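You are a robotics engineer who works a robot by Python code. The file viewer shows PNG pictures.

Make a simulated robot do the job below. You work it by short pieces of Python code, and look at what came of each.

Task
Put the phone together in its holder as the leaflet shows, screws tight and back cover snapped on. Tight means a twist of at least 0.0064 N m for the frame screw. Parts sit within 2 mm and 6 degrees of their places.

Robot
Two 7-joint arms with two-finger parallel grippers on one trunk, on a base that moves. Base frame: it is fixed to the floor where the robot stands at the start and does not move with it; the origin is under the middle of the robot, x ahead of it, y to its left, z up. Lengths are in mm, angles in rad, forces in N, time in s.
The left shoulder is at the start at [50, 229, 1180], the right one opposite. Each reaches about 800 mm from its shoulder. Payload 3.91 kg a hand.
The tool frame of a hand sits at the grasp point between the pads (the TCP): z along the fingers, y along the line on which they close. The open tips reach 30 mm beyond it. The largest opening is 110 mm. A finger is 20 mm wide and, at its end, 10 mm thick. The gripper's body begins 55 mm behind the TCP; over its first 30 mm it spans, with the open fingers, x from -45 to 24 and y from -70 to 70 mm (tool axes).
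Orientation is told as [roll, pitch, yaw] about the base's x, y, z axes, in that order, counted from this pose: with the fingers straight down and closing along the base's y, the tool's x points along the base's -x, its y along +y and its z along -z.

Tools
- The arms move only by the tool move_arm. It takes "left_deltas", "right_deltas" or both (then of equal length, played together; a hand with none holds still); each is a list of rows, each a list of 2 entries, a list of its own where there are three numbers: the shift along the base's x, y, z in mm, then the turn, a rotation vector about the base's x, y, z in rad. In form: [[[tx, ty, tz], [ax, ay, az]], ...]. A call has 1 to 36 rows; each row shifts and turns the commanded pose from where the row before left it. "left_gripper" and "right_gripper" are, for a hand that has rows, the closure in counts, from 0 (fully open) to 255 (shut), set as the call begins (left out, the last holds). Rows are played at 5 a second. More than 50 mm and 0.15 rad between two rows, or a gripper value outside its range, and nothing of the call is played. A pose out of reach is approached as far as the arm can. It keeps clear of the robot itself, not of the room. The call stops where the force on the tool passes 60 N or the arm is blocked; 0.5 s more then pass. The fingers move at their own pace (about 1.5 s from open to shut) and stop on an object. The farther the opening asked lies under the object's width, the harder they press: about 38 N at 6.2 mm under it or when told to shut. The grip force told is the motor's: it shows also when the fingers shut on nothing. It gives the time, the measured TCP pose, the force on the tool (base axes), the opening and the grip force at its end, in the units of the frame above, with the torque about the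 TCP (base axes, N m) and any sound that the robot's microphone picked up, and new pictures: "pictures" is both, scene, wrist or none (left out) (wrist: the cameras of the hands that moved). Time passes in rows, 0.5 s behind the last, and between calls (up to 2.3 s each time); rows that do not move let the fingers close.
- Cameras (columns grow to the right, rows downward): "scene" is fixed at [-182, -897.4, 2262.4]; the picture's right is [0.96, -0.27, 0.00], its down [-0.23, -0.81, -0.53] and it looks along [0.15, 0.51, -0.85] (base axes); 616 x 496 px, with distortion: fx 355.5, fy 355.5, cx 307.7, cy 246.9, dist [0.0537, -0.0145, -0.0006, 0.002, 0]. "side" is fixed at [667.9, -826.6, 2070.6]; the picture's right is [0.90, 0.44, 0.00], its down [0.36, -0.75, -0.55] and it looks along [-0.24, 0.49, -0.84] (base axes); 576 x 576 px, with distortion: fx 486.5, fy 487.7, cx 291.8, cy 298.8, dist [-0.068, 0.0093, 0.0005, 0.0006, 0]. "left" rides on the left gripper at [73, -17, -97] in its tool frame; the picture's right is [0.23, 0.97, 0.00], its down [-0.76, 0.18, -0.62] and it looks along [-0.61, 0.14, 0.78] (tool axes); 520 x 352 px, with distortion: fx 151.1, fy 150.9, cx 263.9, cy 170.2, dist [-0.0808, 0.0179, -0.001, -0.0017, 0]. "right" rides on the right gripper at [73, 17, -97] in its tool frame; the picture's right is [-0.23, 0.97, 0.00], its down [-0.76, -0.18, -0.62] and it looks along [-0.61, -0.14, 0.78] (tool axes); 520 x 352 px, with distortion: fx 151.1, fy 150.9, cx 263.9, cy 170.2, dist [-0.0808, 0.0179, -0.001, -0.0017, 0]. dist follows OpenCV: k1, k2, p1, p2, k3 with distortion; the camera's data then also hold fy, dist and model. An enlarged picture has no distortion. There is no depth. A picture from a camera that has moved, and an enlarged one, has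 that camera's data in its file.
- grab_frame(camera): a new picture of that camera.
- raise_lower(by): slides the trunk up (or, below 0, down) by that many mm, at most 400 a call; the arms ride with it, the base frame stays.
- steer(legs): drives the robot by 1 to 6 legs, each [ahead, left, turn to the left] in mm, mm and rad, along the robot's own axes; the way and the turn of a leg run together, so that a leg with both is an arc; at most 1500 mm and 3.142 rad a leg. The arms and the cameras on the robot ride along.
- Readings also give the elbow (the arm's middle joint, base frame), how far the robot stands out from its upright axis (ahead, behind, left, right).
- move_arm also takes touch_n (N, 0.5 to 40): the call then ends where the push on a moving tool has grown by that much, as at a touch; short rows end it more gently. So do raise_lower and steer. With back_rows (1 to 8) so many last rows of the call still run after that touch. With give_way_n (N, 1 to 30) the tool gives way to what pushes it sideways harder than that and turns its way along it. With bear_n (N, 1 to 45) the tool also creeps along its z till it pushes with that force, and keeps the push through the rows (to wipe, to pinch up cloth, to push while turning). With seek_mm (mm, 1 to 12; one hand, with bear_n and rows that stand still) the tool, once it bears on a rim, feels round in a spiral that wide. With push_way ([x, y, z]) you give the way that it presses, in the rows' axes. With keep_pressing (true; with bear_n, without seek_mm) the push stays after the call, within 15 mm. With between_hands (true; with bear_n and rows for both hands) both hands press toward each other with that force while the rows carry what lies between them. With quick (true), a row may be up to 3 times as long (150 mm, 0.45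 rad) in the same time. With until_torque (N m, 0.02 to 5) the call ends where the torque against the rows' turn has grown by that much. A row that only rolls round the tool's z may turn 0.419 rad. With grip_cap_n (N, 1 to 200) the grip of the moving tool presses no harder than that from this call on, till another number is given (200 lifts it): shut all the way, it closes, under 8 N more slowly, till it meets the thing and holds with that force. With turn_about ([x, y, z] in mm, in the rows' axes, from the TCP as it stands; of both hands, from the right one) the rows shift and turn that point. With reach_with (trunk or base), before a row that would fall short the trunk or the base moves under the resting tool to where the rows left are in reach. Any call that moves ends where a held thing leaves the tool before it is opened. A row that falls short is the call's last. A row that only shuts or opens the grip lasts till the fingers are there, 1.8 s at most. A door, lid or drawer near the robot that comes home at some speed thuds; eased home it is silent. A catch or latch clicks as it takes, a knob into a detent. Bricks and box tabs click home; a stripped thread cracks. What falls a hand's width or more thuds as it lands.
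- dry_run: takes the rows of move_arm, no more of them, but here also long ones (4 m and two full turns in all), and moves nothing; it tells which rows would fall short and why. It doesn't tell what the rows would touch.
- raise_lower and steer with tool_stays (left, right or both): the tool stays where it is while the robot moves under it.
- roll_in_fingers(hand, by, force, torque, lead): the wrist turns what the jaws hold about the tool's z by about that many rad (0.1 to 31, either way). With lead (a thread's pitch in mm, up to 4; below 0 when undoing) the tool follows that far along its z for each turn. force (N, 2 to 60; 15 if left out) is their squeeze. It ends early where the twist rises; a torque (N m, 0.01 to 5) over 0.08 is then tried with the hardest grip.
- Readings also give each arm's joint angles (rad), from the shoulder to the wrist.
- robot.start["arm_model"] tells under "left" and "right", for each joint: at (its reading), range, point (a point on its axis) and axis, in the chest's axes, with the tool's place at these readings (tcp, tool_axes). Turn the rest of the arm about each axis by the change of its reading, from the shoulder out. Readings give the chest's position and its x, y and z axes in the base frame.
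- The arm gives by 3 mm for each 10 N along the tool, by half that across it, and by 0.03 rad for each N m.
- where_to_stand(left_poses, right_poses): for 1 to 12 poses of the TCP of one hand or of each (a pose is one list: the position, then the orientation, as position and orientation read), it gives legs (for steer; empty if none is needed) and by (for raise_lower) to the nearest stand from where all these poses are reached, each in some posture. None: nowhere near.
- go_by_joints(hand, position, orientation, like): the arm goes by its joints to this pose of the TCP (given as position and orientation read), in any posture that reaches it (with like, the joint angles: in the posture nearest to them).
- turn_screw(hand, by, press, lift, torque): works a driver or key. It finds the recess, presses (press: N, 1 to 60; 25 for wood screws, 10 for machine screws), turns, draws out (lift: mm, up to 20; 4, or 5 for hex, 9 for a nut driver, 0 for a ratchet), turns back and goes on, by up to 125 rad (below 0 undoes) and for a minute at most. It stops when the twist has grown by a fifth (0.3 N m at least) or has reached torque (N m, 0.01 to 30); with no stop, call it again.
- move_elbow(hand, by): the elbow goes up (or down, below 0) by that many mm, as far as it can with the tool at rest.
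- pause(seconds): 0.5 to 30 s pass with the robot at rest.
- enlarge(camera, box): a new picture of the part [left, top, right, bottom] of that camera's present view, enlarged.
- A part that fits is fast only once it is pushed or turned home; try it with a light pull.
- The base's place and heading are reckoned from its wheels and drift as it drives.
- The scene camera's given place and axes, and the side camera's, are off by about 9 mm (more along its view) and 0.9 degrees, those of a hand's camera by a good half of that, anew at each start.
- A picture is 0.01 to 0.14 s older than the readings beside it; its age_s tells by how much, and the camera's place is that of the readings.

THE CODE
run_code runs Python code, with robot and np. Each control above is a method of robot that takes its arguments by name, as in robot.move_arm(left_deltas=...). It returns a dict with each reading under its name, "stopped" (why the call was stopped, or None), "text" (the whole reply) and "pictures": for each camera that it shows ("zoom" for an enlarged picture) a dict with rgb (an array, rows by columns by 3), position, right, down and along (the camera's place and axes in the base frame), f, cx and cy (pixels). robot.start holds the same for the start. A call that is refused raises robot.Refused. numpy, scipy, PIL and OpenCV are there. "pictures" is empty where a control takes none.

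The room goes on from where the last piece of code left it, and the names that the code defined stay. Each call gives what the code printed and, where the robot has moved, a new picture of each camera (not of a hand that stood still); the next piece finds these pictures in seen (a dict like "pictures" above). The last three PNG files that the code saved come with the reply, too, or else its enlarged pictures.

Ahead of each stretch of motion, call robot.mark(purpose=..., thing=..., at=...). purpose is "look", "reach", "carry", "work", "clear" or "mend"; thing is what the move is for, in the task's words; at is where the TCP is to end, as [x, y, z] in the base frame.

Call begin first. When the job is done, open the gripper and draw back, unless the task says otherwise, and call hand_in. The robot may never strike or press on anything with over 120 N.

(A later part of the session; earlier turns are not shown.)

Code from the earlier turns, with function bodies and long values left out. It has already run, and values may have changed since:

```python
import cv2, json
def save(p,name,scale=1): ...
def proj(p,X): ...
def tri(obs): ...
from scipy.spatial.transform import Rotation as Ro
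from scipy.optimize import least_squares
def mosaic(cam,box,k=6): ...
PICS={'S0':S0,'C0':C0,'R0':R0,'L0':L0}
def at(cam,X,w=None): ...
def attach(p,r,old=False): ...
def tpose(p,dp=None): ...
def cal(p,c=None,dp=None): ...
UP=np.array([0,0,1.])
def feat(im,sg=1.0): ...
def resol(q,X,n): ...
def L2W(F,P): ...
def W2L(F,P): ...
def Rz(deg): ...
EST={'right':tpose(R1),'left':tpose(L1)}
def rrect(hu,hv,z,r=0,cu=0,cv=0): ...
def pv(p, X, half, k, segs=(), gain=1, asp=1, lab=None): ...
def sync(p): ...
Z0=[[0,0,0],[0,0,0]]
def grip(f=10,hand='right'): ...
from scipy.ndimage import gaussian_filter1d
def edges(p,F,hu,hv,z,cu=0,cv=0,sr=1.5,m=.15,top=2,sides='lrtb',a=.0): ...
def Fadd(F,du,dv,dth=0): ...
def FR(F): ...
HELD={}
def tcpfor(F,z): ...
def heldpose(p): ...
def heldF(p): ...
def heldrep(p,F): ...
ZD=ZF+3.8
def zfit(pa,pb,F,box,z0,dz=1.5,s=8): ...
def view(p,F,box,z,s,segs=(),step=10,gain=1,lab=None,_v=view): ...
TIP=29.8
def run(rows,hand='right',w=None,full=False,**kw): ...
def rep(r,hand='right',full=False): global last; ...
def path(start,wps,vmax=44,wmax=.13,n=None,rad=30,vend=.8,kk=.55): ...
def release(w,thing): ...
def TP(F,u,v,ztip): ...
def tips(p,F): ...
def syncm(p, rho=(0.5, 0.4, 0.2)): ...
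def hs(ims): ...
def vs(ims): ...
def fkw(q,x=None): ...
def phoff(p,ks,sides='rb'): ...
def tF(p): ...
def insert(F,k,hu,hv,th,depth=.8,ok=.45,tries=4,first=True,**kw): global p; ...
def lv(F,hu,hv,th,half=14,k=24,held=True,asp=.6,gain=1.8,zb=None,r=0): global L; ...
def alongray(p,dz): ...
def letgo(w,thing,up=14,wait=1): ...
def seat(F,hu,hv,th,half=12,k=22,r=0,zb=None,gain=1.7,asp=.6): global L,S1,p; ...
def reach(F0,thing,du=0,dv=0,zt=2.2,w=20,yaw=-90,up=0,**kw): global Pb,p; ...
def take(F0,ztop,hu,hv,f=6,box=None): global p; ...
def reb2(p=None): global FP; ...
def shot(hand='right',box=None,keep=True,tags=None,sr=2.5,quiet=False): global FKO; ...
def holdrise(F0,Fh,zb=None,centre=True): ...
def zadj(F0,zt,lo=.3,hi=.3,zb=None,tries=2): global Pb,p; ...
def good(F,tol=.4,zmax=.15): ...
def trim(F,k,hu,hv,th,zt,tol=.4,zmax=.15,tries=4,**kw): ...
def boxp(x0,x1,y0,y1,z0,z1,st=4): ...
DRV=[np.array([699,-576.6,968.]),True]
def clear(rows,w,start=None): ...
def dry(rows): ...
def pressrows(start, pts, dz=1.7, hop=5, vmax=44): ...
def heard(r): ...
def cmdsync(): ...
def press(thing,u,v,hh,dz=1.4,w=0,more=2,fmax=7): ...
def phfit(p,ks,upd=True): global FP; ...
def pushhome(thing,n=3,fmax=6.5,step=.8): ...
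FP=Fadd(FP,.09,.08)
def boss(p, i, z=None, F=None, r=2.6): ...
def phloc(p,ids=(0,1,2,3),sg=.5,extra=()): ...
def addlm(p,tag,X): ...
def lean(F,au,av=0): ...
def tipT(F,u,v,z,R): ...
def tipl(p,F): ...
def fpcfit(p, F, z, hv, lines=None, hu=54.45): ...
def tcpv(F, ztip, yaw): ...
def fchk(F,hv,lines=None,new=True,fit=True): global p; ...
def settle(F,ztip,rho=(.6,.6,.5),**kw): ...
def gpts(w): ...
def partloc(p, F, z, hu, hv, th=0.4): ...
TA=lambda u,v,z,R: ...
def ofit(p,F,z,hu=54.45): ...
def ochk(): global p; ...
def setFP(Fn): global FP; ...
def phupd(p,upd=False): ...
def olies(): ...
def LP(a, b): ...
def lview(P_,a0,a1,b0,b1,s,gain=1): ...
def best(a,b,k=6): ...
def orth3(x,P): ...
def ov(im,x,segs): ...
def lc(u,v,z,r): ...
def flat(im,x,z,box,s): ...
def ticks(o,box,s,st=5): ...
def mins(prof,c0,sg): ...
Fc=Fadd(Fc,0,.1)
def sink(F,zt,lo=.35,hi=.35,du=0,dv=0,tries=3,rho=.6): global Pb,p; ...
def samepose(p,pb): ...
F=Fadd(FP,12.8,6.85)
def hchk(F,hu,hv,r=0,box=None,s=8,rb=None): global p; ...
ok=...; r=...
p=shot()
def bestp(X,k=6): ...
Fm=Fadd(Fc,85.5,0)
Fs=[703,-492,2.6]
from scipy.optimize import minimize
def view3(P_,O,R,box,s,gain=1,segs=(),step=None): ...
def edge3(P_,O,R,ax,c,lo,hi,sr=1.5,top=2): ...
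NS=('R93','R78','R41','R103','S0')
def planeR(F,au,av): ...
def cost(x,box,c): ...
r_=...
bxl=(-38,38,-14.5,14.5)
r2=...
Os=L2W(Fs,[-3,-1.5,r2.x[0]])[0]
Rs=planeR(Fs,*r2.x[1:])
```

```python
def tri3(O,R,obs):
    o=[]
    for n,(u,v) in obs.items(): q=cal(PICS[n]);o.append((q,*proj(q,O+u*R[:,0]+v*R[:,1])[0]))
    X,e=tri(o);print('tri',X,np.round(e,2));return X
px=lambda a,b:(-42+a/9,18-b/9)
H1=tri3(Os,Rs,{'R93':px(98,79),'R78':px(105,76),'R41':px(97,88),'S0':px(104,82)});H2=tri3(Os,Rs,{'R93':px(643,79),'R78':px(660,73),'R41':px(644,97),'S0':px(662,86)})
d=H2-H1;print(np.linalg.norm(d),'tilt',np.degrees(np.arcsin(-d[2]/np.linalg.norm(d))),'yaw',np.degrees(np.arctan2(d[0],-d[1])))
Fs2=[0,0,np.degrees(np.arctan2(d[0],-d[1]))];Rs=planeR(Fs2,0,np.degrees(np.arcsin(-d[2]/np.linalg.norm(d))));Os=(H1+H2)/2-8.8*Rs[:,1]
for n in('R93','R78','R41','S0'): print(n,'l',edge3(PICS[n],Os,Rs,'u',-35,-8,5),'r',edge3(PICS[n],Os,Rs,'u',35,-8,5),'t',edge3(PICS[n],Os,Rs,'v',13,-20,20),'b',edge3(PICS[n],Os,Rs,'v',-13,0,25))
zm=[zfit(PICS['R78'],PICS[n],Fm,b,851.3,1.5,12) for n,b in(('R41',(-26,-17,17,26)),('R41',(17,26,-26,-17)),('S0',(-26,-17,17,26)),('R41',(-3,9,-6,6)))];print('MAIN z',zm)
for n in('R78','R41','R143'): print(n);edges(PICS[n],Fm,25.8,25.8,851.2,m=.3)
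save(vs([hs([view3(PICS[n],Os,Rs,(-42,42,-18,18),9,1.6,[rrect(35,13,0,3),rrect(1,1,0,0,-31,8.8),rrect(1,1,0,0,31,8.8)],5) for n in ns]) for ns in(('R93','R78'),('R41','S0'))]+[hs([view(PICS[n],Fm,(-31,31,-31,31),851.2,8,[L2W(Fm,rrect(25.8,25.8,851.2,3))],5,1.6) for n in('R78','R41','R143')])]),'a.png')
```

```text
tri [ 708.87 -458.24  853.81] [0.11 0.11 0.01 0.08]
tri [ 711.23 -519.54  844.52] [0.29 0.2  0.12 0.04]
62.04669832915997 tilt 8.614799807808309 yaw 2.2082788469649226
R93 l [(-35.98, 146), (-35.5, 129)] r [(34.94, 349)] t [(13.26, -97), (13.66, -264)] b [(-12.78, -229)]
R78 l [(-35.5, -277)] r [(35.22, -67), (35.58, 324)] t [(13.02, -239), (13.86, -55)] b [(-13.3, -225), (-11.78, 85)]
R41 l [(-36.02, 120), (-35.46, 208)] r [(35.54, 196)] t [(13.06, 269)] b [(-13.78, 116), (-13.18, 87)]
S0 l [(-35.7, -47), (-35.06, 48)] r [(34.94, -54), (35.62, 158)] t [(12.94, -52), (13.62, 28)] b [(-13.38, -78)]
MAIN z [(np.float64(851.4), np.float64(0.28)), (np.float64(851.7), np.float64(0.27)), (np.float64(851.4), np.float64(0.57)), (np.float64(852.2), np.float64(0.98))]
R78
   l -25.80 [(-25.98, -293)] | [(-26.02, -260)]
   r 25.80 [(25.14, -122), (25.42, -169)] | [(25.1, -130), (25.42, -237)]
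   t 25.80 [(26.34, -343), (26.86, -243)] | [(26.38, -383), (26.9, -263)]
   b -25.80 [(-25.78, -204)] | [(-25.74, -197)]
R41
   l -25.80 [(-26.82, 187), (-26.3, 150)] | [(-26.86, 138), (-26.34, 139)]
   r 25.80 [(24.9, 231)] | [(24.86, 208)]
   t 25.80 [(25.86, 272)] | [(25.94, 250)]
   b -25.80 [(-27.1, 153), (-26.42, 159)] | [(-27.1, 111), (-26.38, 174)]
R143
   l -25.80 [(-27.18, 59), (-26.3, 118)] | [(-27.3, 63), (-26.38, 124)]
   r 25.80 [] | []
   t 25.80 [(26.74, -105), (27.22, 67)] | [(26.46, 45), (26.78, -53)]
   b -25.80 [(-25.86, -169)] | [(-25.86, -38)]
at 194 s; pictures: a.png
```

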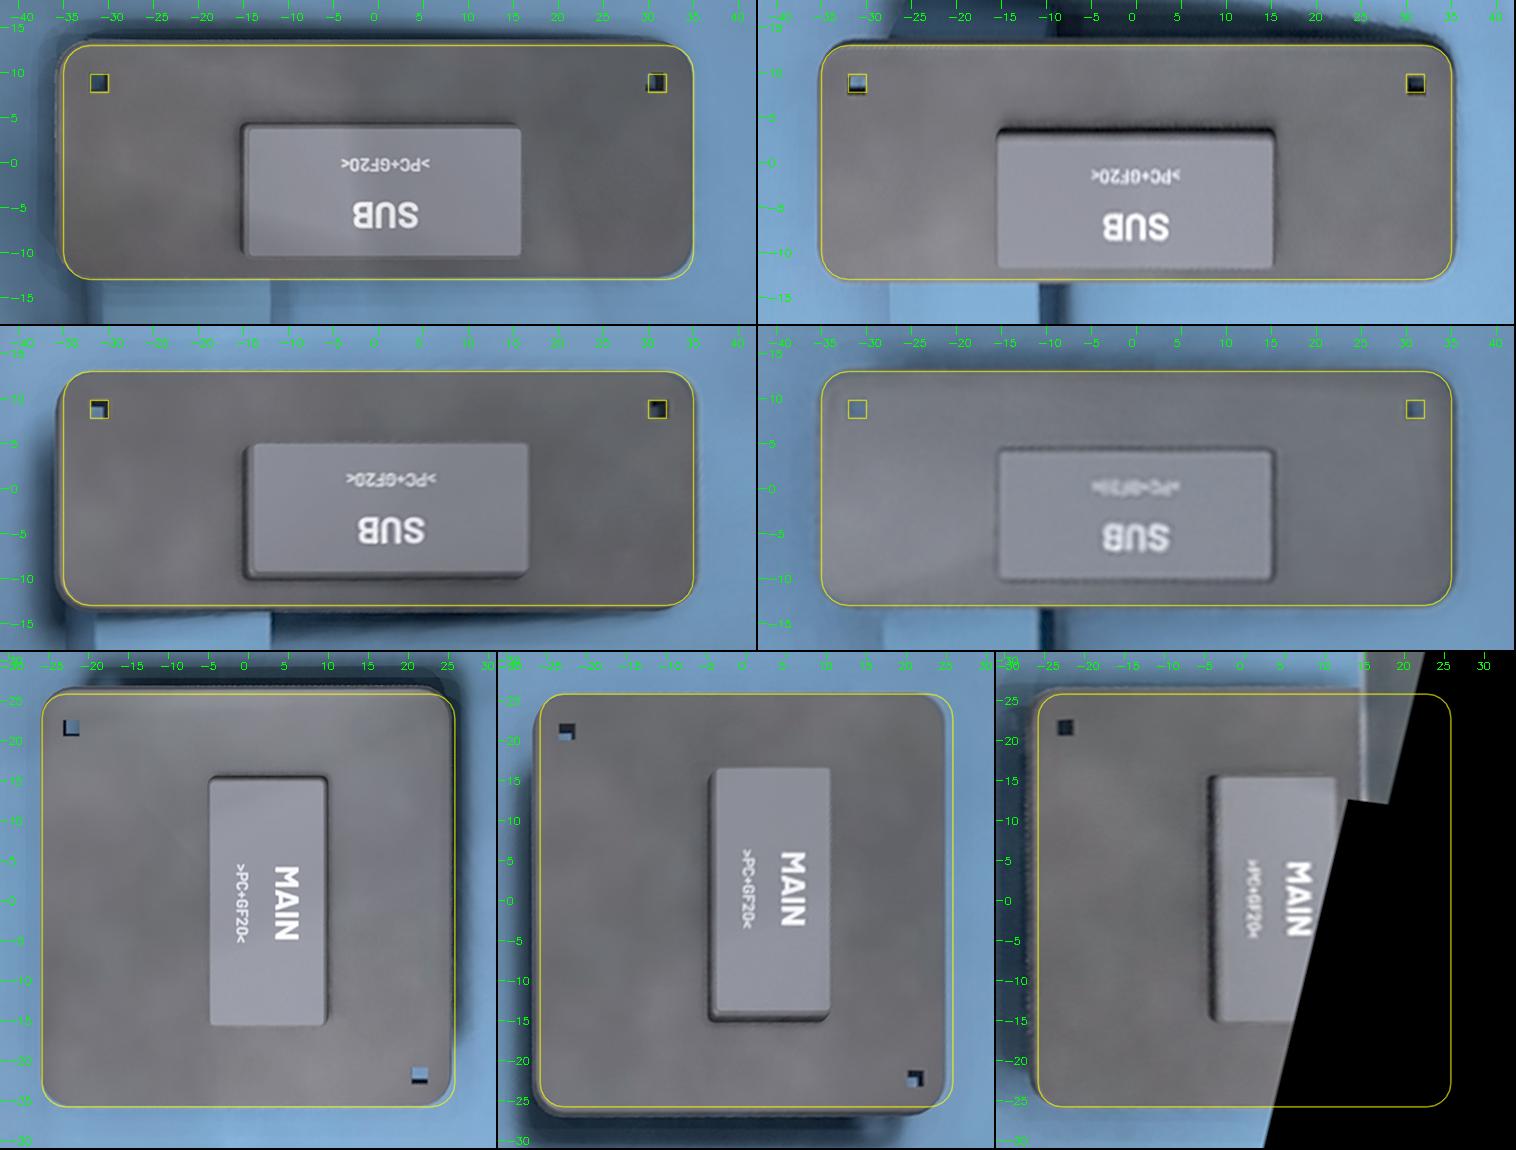

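```python
Os=Os+Rs[:,1]*(-.05);SH=[(-31.02,8.85),(31.02,8.85)]
def hole(P_,O,R,c,sr=1.6,h=1.0):
    s=25;im=view3(P_,O,R,(c[0]-4,c[0]+4,c[1]-4,c[1]+4),s).astype(np.float32);g=cv2.GaussianBlur(np.log(im+20),(0,0),1.5);t=np.linspace(-.8,.8,9)*h;one=np.ones(9)
    def ring(k): return np.r_[t,t,k*one,-k*one],np.r_[k*one,-k*one,t,t]
    def smp(x,k): a,b=ring(k);return cv2.remap(g,((4+x[0]+a)*s).astype(np.float32)[None],((4-x[1]-b)*s).astype(np.float32)[None],cv2.INTER_LINEAR)[0]
    def f(x):
        o=smp(x,h+.22);ref=np.median(smp(x,h+.7),0);return -np.mean(np.sqrt(np.linalg.norm(smp(x,h-.18)-ref,axis=1)))+np.mean(np.sqrt(np.linalg.norm(o-ref,axis=1)))
    x0=min((f((a,b)),(a,b)) for a in np.arange(-sr,sr+.01,.2) for b in np.arange(-sr,sr+.01,.2))[1]
    x=minimize(f,x0,method='Nelder-Mead',options=dict(initial_simplex=np.vstack([x0,np.array(x0)+np.eye(2)*.1]))).x
    return x,-f(x),cv2.rectangle(im.astype(np.uint8),(int((4+x[0]-h)*s),int((4-x[1]-h)*s)),(int((4+x[0]+h)*s),int((4-x[1]+h)*s)),(255,255,0),1)
for n in('R93','R78','R41'): print(n,[hole(PICS[n],Os,Rs,c)[:2] for c in SH])
Rt=Rs@FR([0,0,0]).T@Rz(-90);T=Os+Rs@[3.5,0,-1.35]-Rt[:,2]*TIP;print(Rt[:,2],T,DRV)
EM=np.array([1.0,1.4,-.15]);syncm(p,(0,0,0));T1=EST['right'][0]+[0,-3,12]
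wps=[([600,-380,T1[2]+4],None),(T+[-6,6,0]-Rt[:,2]*26,Rt),(T-Rt[:,2]*8,None),(T,None)]
rows=path((T1,EST['right'][1]),wps,rad=30);clear(rows,36,(T1,EST['right'][1]));save(p,'a.png',.1)
```

```text
R93 [(array([-0.11,  0.09]), np.float32(0.9010794)), (array([-0.4 ,  0.09]), np.float32(0.8349976))]
R78 [(array([-0.08, -0.26]), np.float32(0.8603393)), (array([ 0.12, -0.27]), np.float32(1.0326812))]
R41 [(array([ 0.05, -0.07]), np.float32(0.85644954)), (array([ 0.22, -0.  ]), np.float32(0.8693002))]
[-0.01  0.15 -0.99] [ 701.51 -496.95  876.77] [array([ 699. , -576.6,  968. ]), True]
12 rows; clearance {'leaflet': (72.2, 1), 'wall': (126.3, 10), 'driver': (12.1, 11), 'table': (2.8, 11)}
at 194 s; pictures: a.png
```

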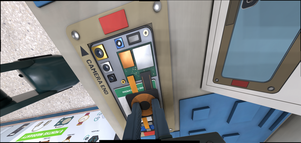

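```python
robot.mark(purpose='clear',thing='coil',at=T1.tolist());run([[[0,0,3],[0,0,0]],[[0,-3,9],[0,0,0]]])
rows=path(EST['right'],wps,rad=30);robot.mark(purpose='reach',thing='SUB cover',at=T.tolist());run(rows,w=36)
p=shot();Pb=p
def locholes(p,O,R,hs_,sr=2.4,show=True):
    # correct the hand's pose from a part's holes at a known place
    o=[hole(p,O,R,c,sr) for c in hs_];X=np.array([O+R@[*c,0] for c in hs_]);uv=proj(cal(p),[O+R@[c[0]+x[0][0],c[1]+x[0][1],0] for c,x in zip(hs_,o)]);d0=p['dp'].copy()
    f=lambda d:np.r_[((proj(cal(p,None,d),X)-uv)/.35).ravel(),(d-d0)/np.array([.8,.8,.6,.0006,.0006,.001])]
    p['dp']=least_squares(f,d0,x_scale=[1,1,1,.005,.005,.005]).x;print('holes',[(x[0].round(2),round(float(x[1]),2)) for x in o],'hand',p['dp'][:3]-d0[:3]);return hs([x[2] for x in o])
def tip3(p,O,R): T,Rt=tpose(p);o=R.T@(T+Rt[:,2]*TIP-O);print('tip centre in part',o,'lean',np.degrees(np.cross([0,0,-1],R.T@Rt[:,2]))[:2],'yaw %.2f'%((np.degrees(np.arctan2(*(R.T@Rt[:,1])[:2]))+45)%90-45));return o
tip3(p,Os,Rs);ih=locholes(p,Os,Rs,SH);tip3(p,Os,Rs)
save(vs([view3(p,Os,Rs,(-45,45,-30,30),12,1.5,[rrect(35.5,13.1,0,3)],5),ih]),'a.png')
```

```text
t 194.5 pos [569.7, -244.7, 900.3] F [0.0, 0.3, -0.5] M [0.0, 0.0, -0.03] w 19.7 g 0.2
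t 197.2 pos [702.1, -498.1, 874.5] F [-0.2, 0.0, 0.3] M [0.05, 0.01, -0.01] w 35.8 g 0.0
R151 n 11 med 0.38 TCP [ 702.68 -498.07  875.55] -fk [0.8  0.13 0.48] vs aim [ 1.17 -1.13 -1.22] e [ 2.17  0.27 -1.37]
tip centre in part [ 4.95  1.12 -2.38] lean [-0.01 -0.21] yaw -0.12
holes [(array([ 0.17, -0.1 ]), 0.89), (array([ 0.21, -0.06]), 0.86)] hand [ 0.07  0.16 -0.05]
tip centre in part [ 4.8   1.2  -2.46] lean [-0.01 -0.21] yaw -0.11
at 197 s; pictures: scene, right, side, a.png
```

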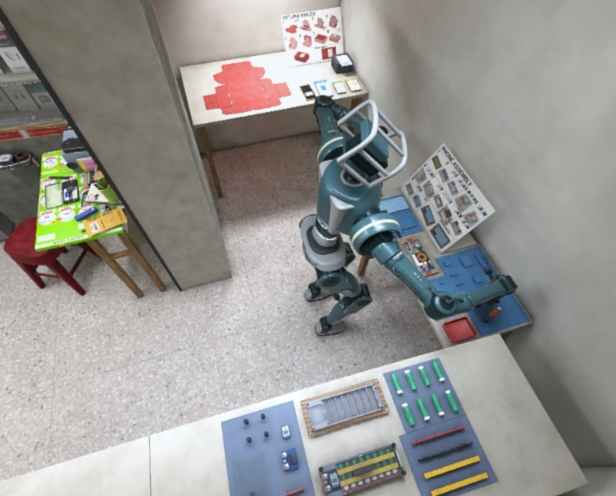

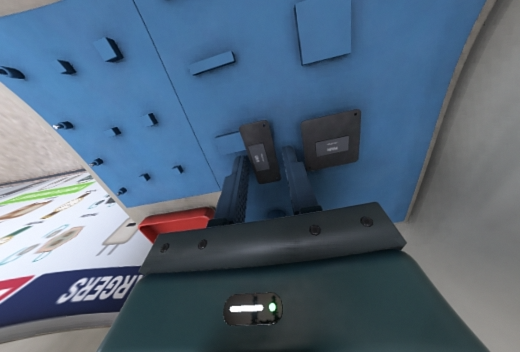

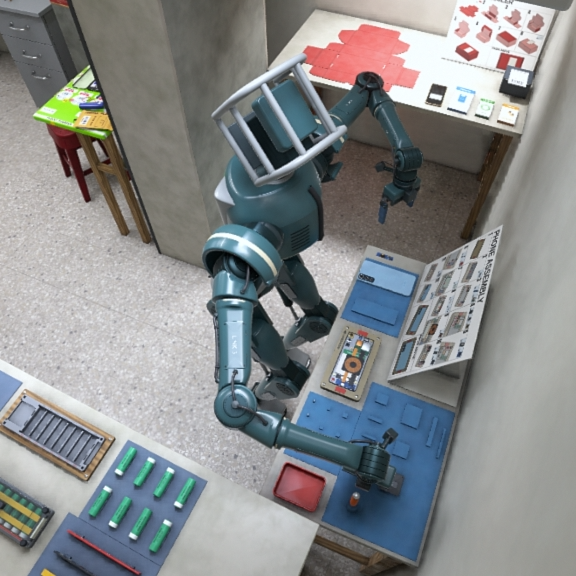

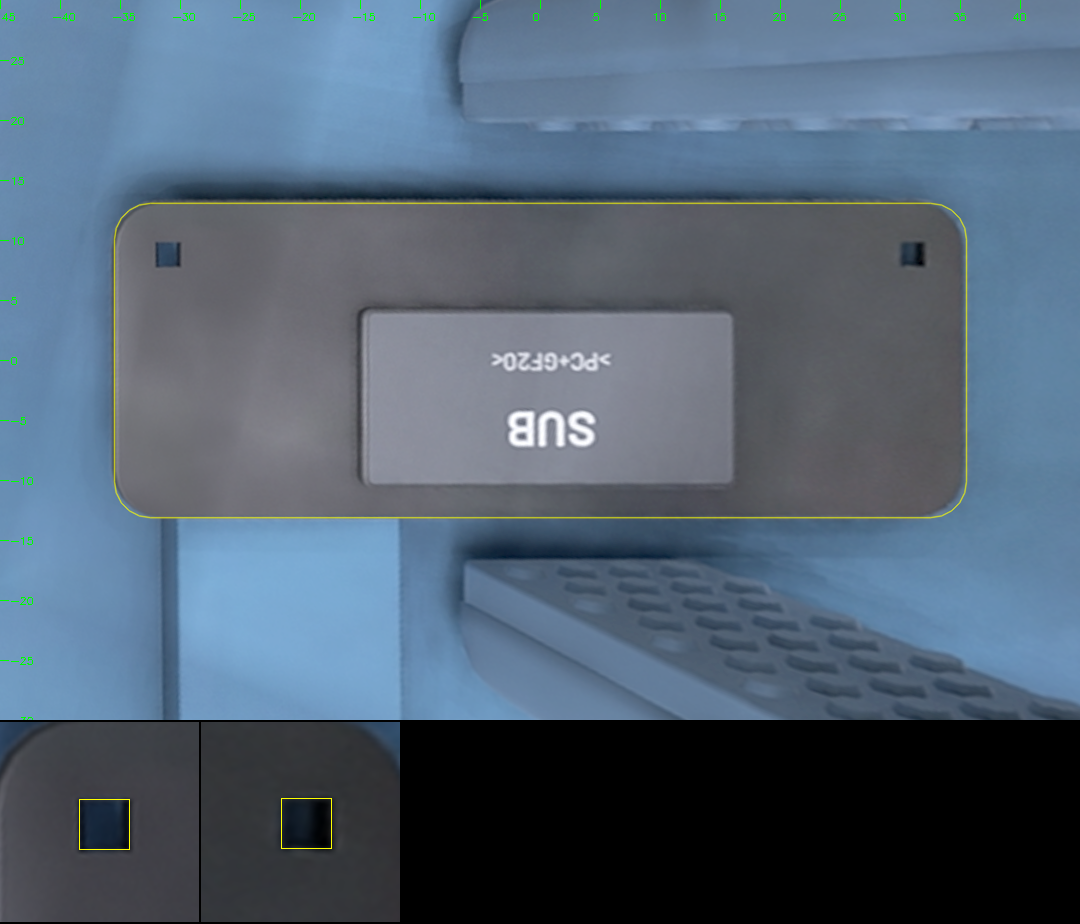

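```python
sync(p);run([[(Rs@[-.6,-.6,.65]).tolist(),[0,0,0]],Z0]);p=shot();ih=locholes(p,Os,Rs,SH);o=tip3(p,Os,Rs);Pb=p
if -2.0<o[2]<-1.1:
    sync(p);grip(5);p=shot();samepose(p,Pb);o=tip3(p,Os,Rs);Oh=Os+Rs[:,1]*o[1]
    print([hole(p,Oh,Rs,c)[:2] for c in SH])
    save(view3(p,Oh,Rs,(-45,45,-30,30),12,1.5,[rrect(35.5,13.1,0,3)],5),'a.png')
else: save(ih,'a.png')
```

```text
t 197.7 pos [700.7, -497.7, 877.2] F [0.6, 0.2, -0.3] M [0.02, 0.01, 0.02] w 35.8 g 0.1
R152 n 11 med 0.31 TCP [ 701.42 -497.65  876.28] -fk [0.4  0.06 0.29] vs aim [-0.7  -0.2   0.05] e [ 1.54  0.23 -1.37]
holes [(array([ 0.09, -0.1 ]), 0.88), (array([ 0.22, -0.07]), 0.8)] hand [ 0.07  0.04 -0.23]
tip centre in part [ 4.39 -0.03 -1.96] lean [ 0.02 -0.25] yaw -0.09
t 199.1 pos [700.8, -497.7, 877.5] F [-0.03, 0.07, -0.04] M [-0.03, 0.03, -0.01] w 26.4 g 4.2
R153 n 11 med 0.34 TCP [ 701.5  -497.57  876.7 ] -fk [0.03 0.1  0.09] vs aim [0.01 0.04 0.64] e [ 1.61  0.31 -0.96]
fk change [0.45 0.04 0.61]
tip centre in part [ 4.33  0.19 -1.66] lean [ 0.02 -0.25] yaw -0.09
[(array([ 0.3 , -0.15]), np.float32(0.8173056)), (array([0.38, 0.14]), np.float32(0.78950524))]
at 199 s; pictures: scene, right, side, a.png
```

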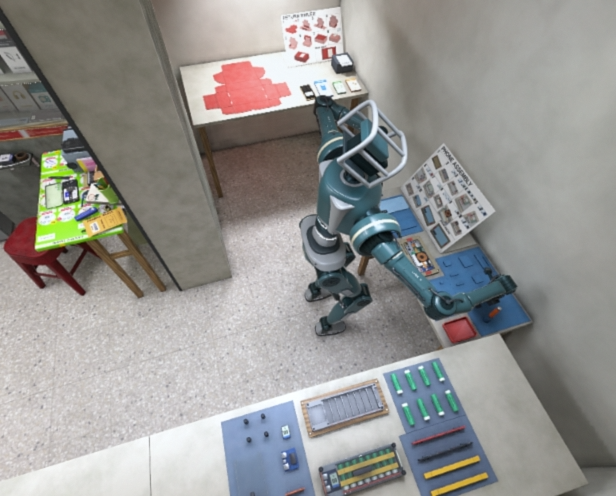

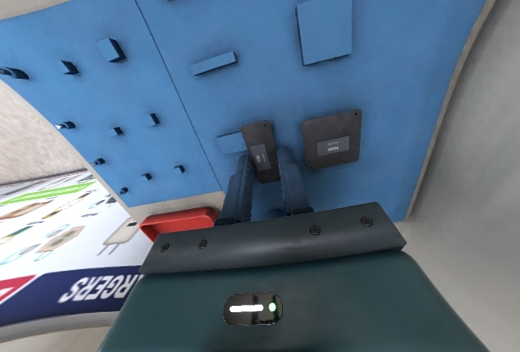

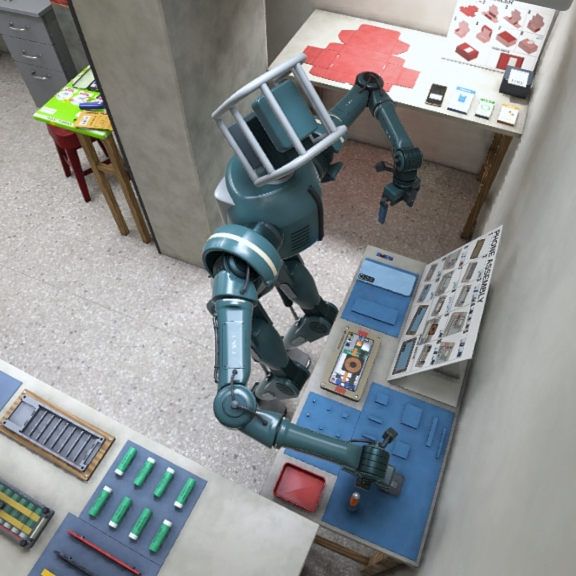

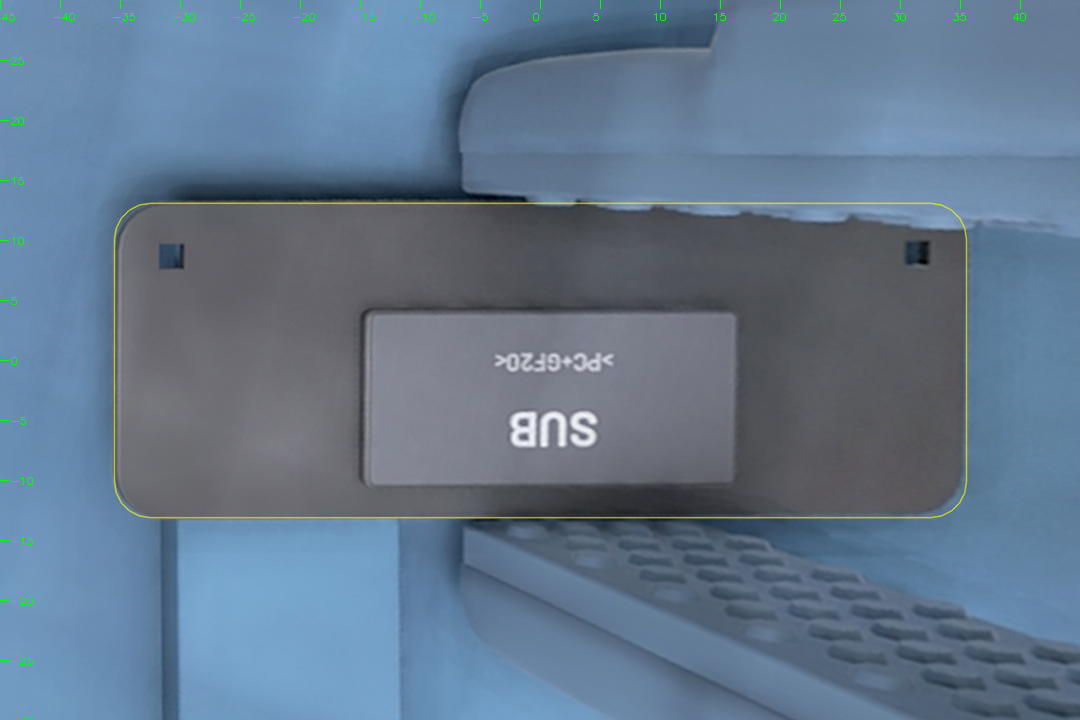

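```python
def fitholes(p,O,R,hs_,sr=1.6):
    o=np.array([hole(p,O,R,c,sr)[0] for c in hs_]);c=np.array(hs_);d=c[1]-c[0];e=d+o[1]-o[0];th=np.arctan2(e[1],e[0])-np.arctan2(d[1],d[0]);R2=R@Ro.from_rotvec([0,0,th]).as_matrix()
    m=c.mean(0);O2=O+R@[*(m+o.mean(0)),0]-R2@[*m,0];print('holes',o.round(2).tolist(),'scale %.4f'%(np.linalg.norm(e)/np.linalg.norm(d)));return O2,R2
Oh,Rh=fitholes(p,Oh+Rs[:,2]*.2,Rs,SH);T_,R_=tpose(p);HELD['t']=R_.T@(Oh-T_);HELD['R']=R_.T@Rh;print(HELD['t'])
F=Fadd(FP,58.33+8.85,.02,90);EM=np.array([.9,1.2,-.3]);syncm(p,(0,0,0));T,R=tcpfor(F,ZD+8);T0,R0_=EST['right']
rows=path(EST['right'],[(T0+[0,5,26],None),([660,-445,T0[2]+40],Rz(-70)),([T[0],T[1]-6,T[2]+16],R),(T,None)],rad=25,vmax=40,wmax=.148);clear(rows,27)
robot.mark(purpose='carry',thing='SUB cover',at=(T-[0,0,2.5]).tolist());run(rows)
def cchk(F,hs_,hu,hv,box=None):
    global p
    p=shot();X,R=heldpose(p);X2,R2=fitholes(p,X,R,hs_,1.0);T_,R_=tpose(p);HELD['t']=R_.T@(X2-T_);HELD['R']=R_.T@R2
    heldrep(p,F);zh=X2[2];print('top %.2f tips %.2f over deck'%(zh-ZD,T_[2]-TIP-ZD));Fh,_=heldF(p)
    save(view(p,F,box or(-hu-15,hu+15,-hv-15,hv+15),zh,11,[(L2W(F,rrect(hu,hv,zh,3)),(0,255,255))]+[(L2W(F,rrect(1,1,zh,0,*c)),(0,255,255)) for c in hs_],5,1.5),'a.png')
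cchk(F,SH,35.5,13.1)
```

```text
holes [[0.22, -0.14], [0.21, 0.18]] scale 1.0000
[ 4.06  0.03 27.92]
17 rows; clearance {'leaflet': (98.4, 16), 'wall': (127.0, 0), 'driver': (13.6, 0), 'table': (5.2, 0)}
t 202.8 pos [566.2, -298.4, 893.1] F [-0.4, 0.6, 0.0] M [0.02, 0.01, 0.02] w 26.4 g 4.2
R154 n 38 med 0.17 TCP [ 567.05 -298.67  892.85] -fk [ 0.47 -0.39 -0.82] vs aim [-0.02 -1.13 -1.07] e [ 0.88  0.07 -1.37]
holes [[-0.02, -0.05], [-0.04, -0.1]] scale 0.9998
held part in target frame [ -0.3   -1.12 864.94] turn about u,v,z [ 0.14  0.4  -0.24]
top 6.96 tips 5.07 over deck
at 203 s; pictures: scene, right, side, a.png
```

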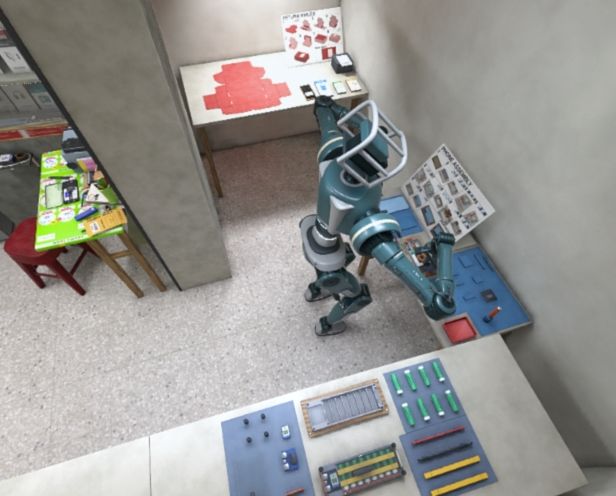

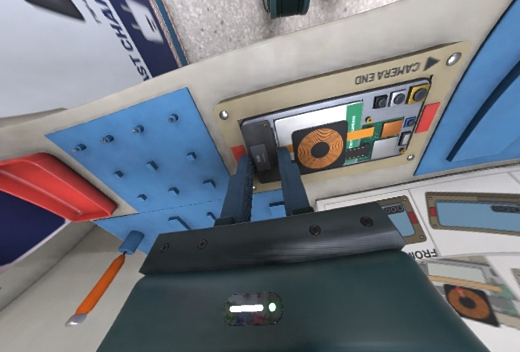

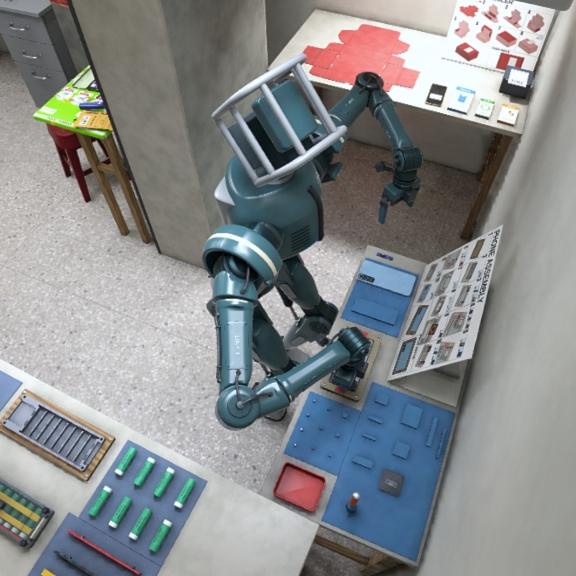

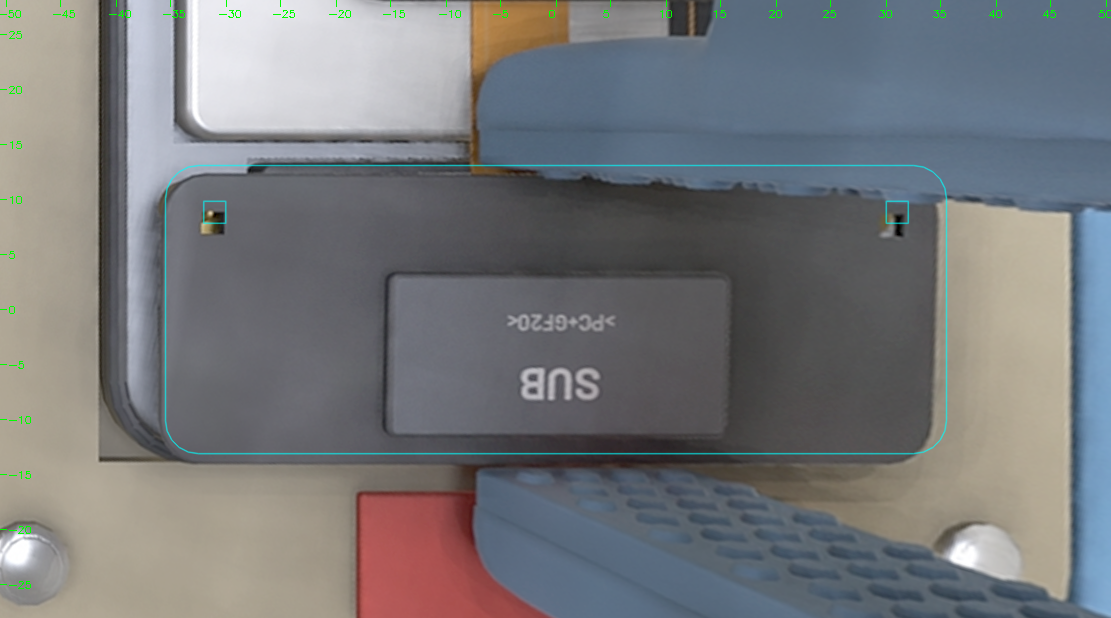

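```python
EM=np.array([.9,.8,-.6]);FKO=tpose(p)[0]-fkw(p['q'])[0]
def settle(F,ztip,rho=(.6,.6,.5),yaw=True,**kw):
    syncm(p,rho);T0,R0_=EST['right'];o=W2L(F,T0+R0_@HELD['t'])[0];dz=ztip-(T0[2]-TIP);e=Ro.from_matrix(FR(F).T@R0_@HELD['R']).as_rotvec()[2];a=-float(e)*.8 if yaw and abs(e)>.003 else 0
    return run([[(FR(F)@[-o[0],-o[1],min(dz,0)*.2+max(dz,0)]).tolist(),[0,0,a]],[[0,0,.45*min(dz,0)],[0,0,0]],[[0,0,.35*min(dz,0)],[0,0,0]],Z0],**kw)
settle(F,ZD+4.05);cchk(F,SH,35.5,13.1)
```

```text
t 203.7 pos [567.3, -296.7, 892.5] F [0.0, 0.2, -0.2] M [0.0, 0.01, 0.01] w 26.4 g 4.3
R155 n 38 med 0.14 TCP [ 567.18 -297.17  891.69] -fk [ 0.08  0.44 -0.05] vs aim [-0.12  0.36 -0.14] e [ 0.77  0.73 -1.12]
holes [[-0.01, 0.02], [0.02, 0.06]] scale 1.0005
held part in target frame [  0.06   0.36 863.76] turn about u,v,z [0.06 0.09 0.  ]
top 5.78 tips 3.91 over deck
at 204 s; pictures: scene, side, a.png
```

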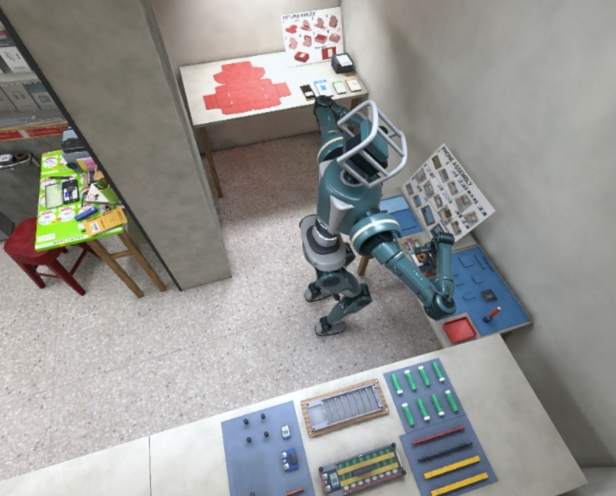

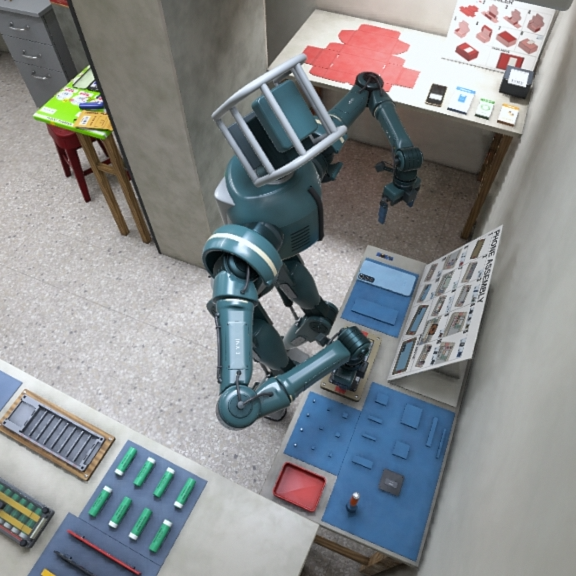

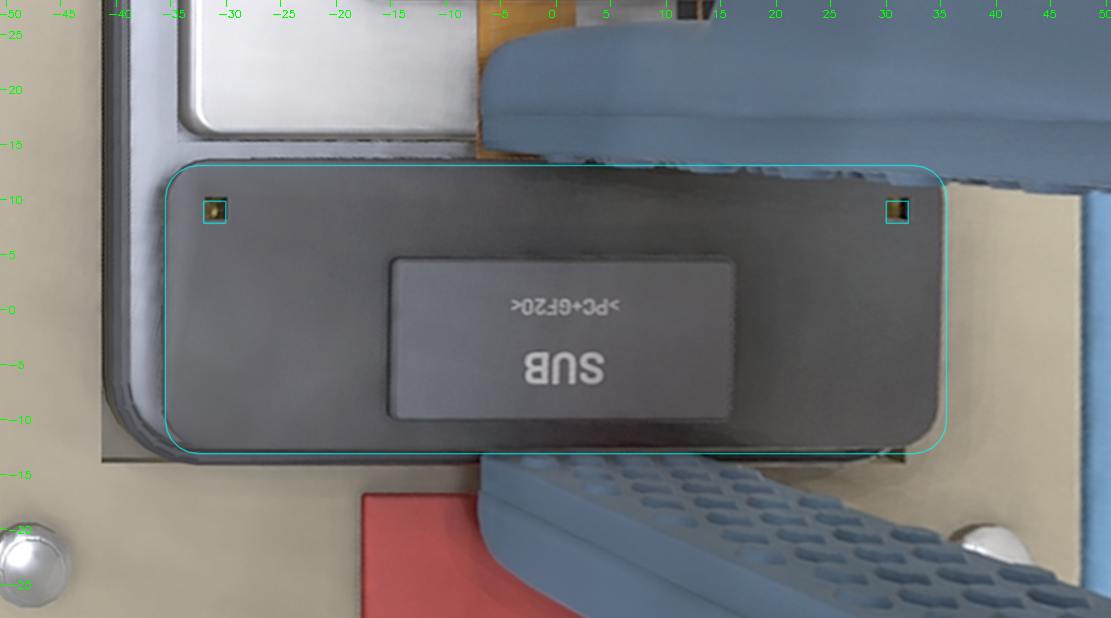

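```python
release(31,'SUB cover');p=shot()
def lies(F,hs_,hu,hv,z=4.2):
    X,R=fitholes(p,np.array([F[0],F[1],ZD+z]),FR(F),hs_,1.2);print('lies',W2L(F,X)[0][:2],np.degrees(Ro.from_matrix(FR(F).T@R).as_rotvec()[2]).round(2))
    save(view(p,F,(-hu-10,hu+10,-hv-10,hv+10),ZD+z,13,[(L2W(F,rrect(hu,hv,ZD+z,3)),(0,255,255))]+[(L2W(F,rrect(1,1,ZD+z,0,*c)),(0,255,255)) for c in hs_],5,1.5),'a.png');return W2L(F,X)[0]
o=lies(F,SH,35.5,13.1)
```

```text
t 204.3 pos [567.1, -296.8, 892.5] F [0.27, 0.11, 0.1] M [0.0, -0.02, 0.02] w 31.2 g 0.0
R156 n 38 med 0.13 TCP [ 567.01 -297.19  891.63] -fk [-0.35  0.11 -0.3 ] vs aim [-0.29  0.34 -0.19] e [ 0.6   0.71 -1.18]
holes [[-0.25, 0.3], [-0.17, 0.37]] scale 1.0013
lies [-0.2   0.33] 0.06
at 204 s; pictures: scene, right, side, a.png
```

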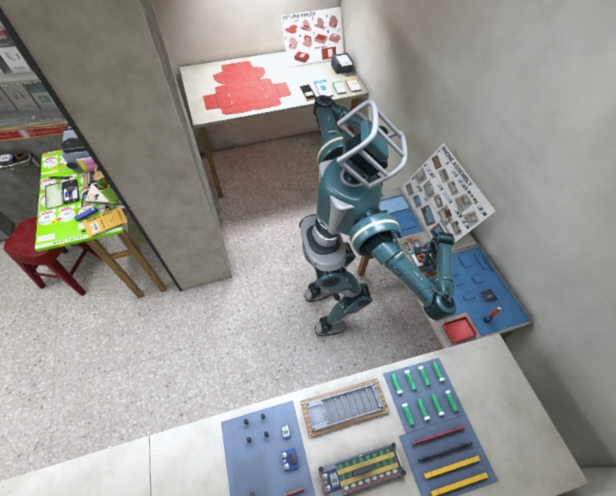

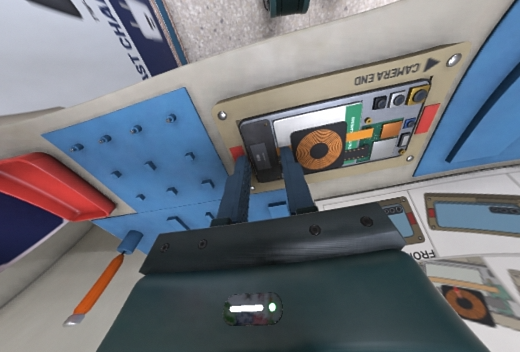

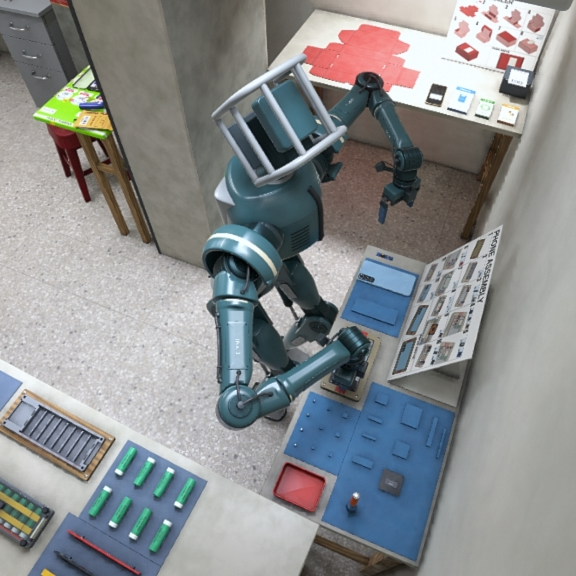

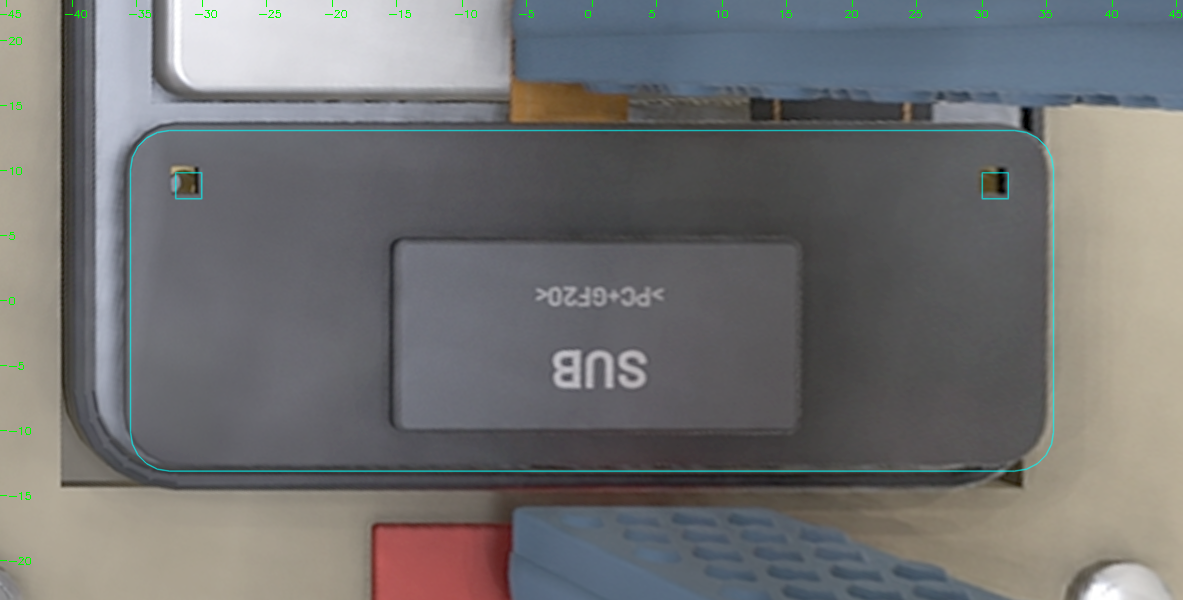

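```python
def liftpress(thing,u,v,hh,w,dz=1.1,up=7,wait=2,fmax=5.5):
    global p
    sync(p);robot.mark(purpose='work',thing=thing,at=TP(FP,u,v,ZD+hh).tolist())
    run([[[0,0,up*.45],[0,0,0]],[[0,0,up*.55],[0,0,0]]]);cmdsync()
    T0,R0_=EST['right'];A=TP(FP,u,v,ZD+hh+1.7)
    r=run([Z0]*wait+path((T0,R0_),[([A[0],A[1],T0[2]],None),(A,None)],vmax=8,rad=3,vend=1.5,kk=.7)+[[[0,0,-1.25-dz*.5],[0,0,0]],[[0,0,-dz*.5],[0,0,0]],Z0],w=w,grip_cap_n=20);ok=bool(heard(r))
    for i in range(3):
        if ok or r['right_force'][2]>fmax: break
        r=run([[[0,0,-.9],[0,0,0]],Z0]);ok=bool(heard(r))
    print(thing,'snapped' if ok else 'NO SNAP');p=shot();tipl(p,FP)
liftpress('SUB cover',64.5,2,5.55,2,wait=1,up=8);o=lies(F,SH,35.5,13.1)
```

```text
t 205.1 pos [566.2, -297.7, 899.3] F [-0.6, 0.1, 0.0] M [0.03, 0.02, -0.01] w 31.2 g 0.0
t 208.3 pos [563.9, -296.4, 895.0] F [-0.7, -1.3, 5.6] M [-0.04, 0.03, 0.02] w 2.1 g 0.0
    ['heard: snap']
SUB cover snapped
   (trunk moved)
R157 n 37 med 0.21 TCP [ 564.43 -294.92  893.44] -fk [ 0.71  0.84 -0.55] vs aim [-0.55 -0.02  0.77] e [0.35 0.78 0.17]
tip centre [ 64.44   1.56 863.64] lean about u,v [0.2 0.1] yaw diff -0.15
holes [[-0.21, 0.24], [-0.48, -0.51]] scale 0.9958
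lies [-0.45 -0.13] -0.69
at 208 s; pictures: scene, right, side, a.png
```

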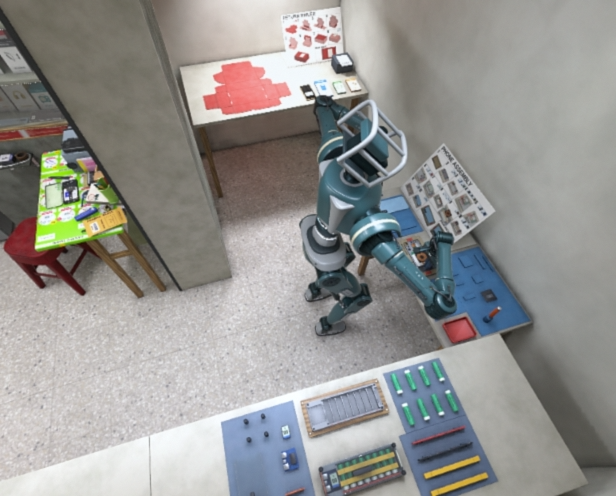

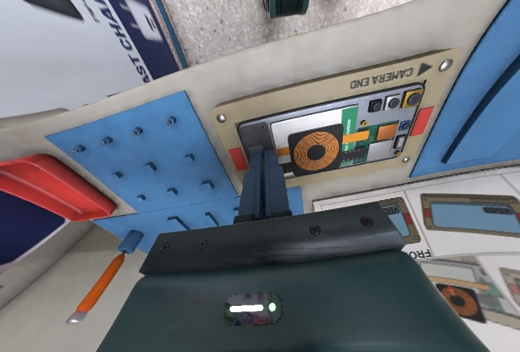

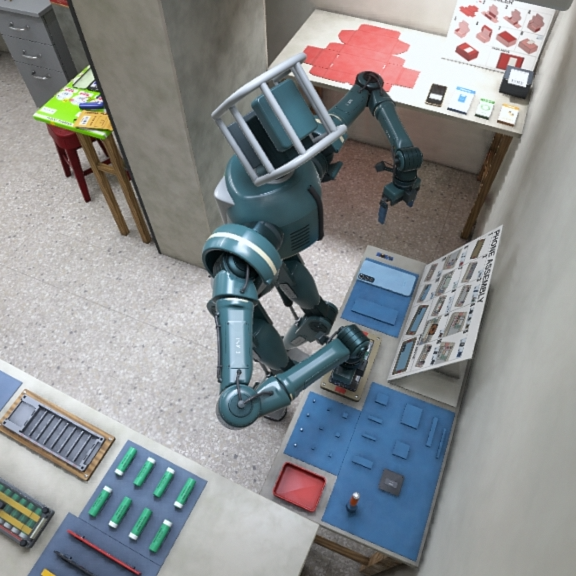

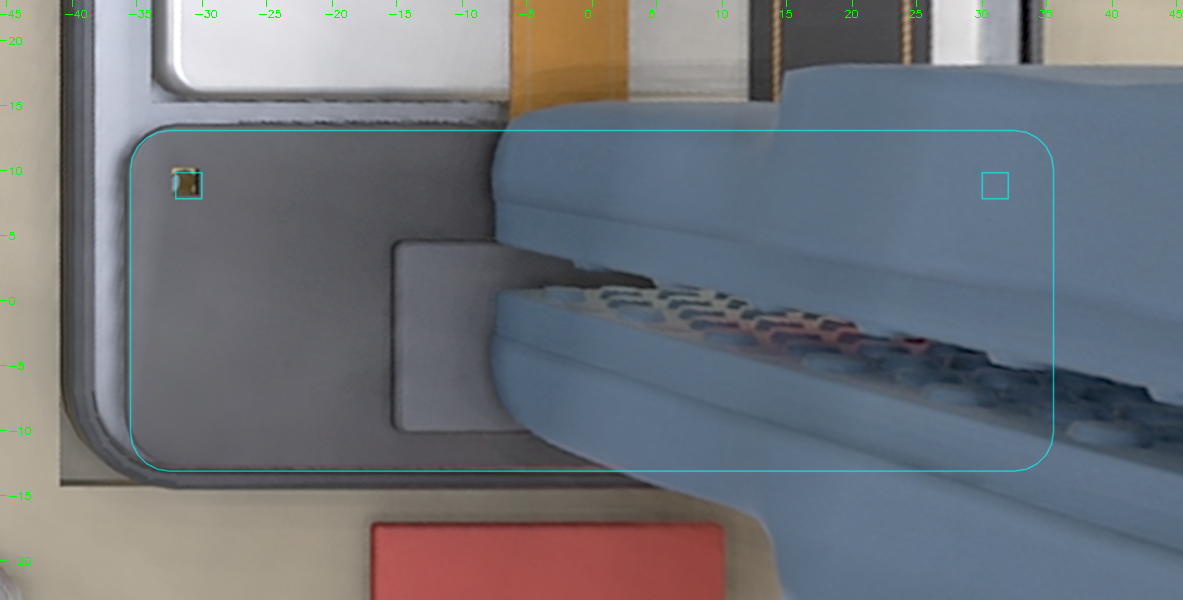

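```python
SC=[np.array([514,-380,853.]),np.array([516,-422,853.]),np.array([518,-464,853.]),np.array([519,-507,853.])]
print([bestp(X,5) for X in SC])
Pd=attach(mosaic('right',[40,200,180,352]),last);Pd['dp']=p['dp'].copy()
save(vs([hs([pv(PICS[n],SC[0],8,20,(),1.4,1.2,n) for n in [b[1] for b in bestp(SC[0],3)]+['R157']]),hs([pv(Pd,[699,-572,915],70,5,(),1.3,1.1),pv(PICS['R78'],[699,-572,880],45,7.5,(),1.3,1.1)])]),'a.png')
```

```text
[[(9.5, 'R103'), (9.42, 'R104'), (9.38, 'R105'), (8.43, 'R127'), (8.04, 'R40')], [(7.21, 'R103'), (7.17, 'R104'), (7.14, 'R105'), (6.07, 'R40'), (6.06, 'R41')], [(5.5, 'R103'), (5.48, 'R104'), (5.46, 'R105'), (4.65, 'R41'), (4.65, 'R40')], [(4.09, 'R103'), (4.08, 'R104'), (4.07, 'R105'), (3.58, 'R154'), (3.57, 'R156')]]
at 208 s; pictures: a.png
```

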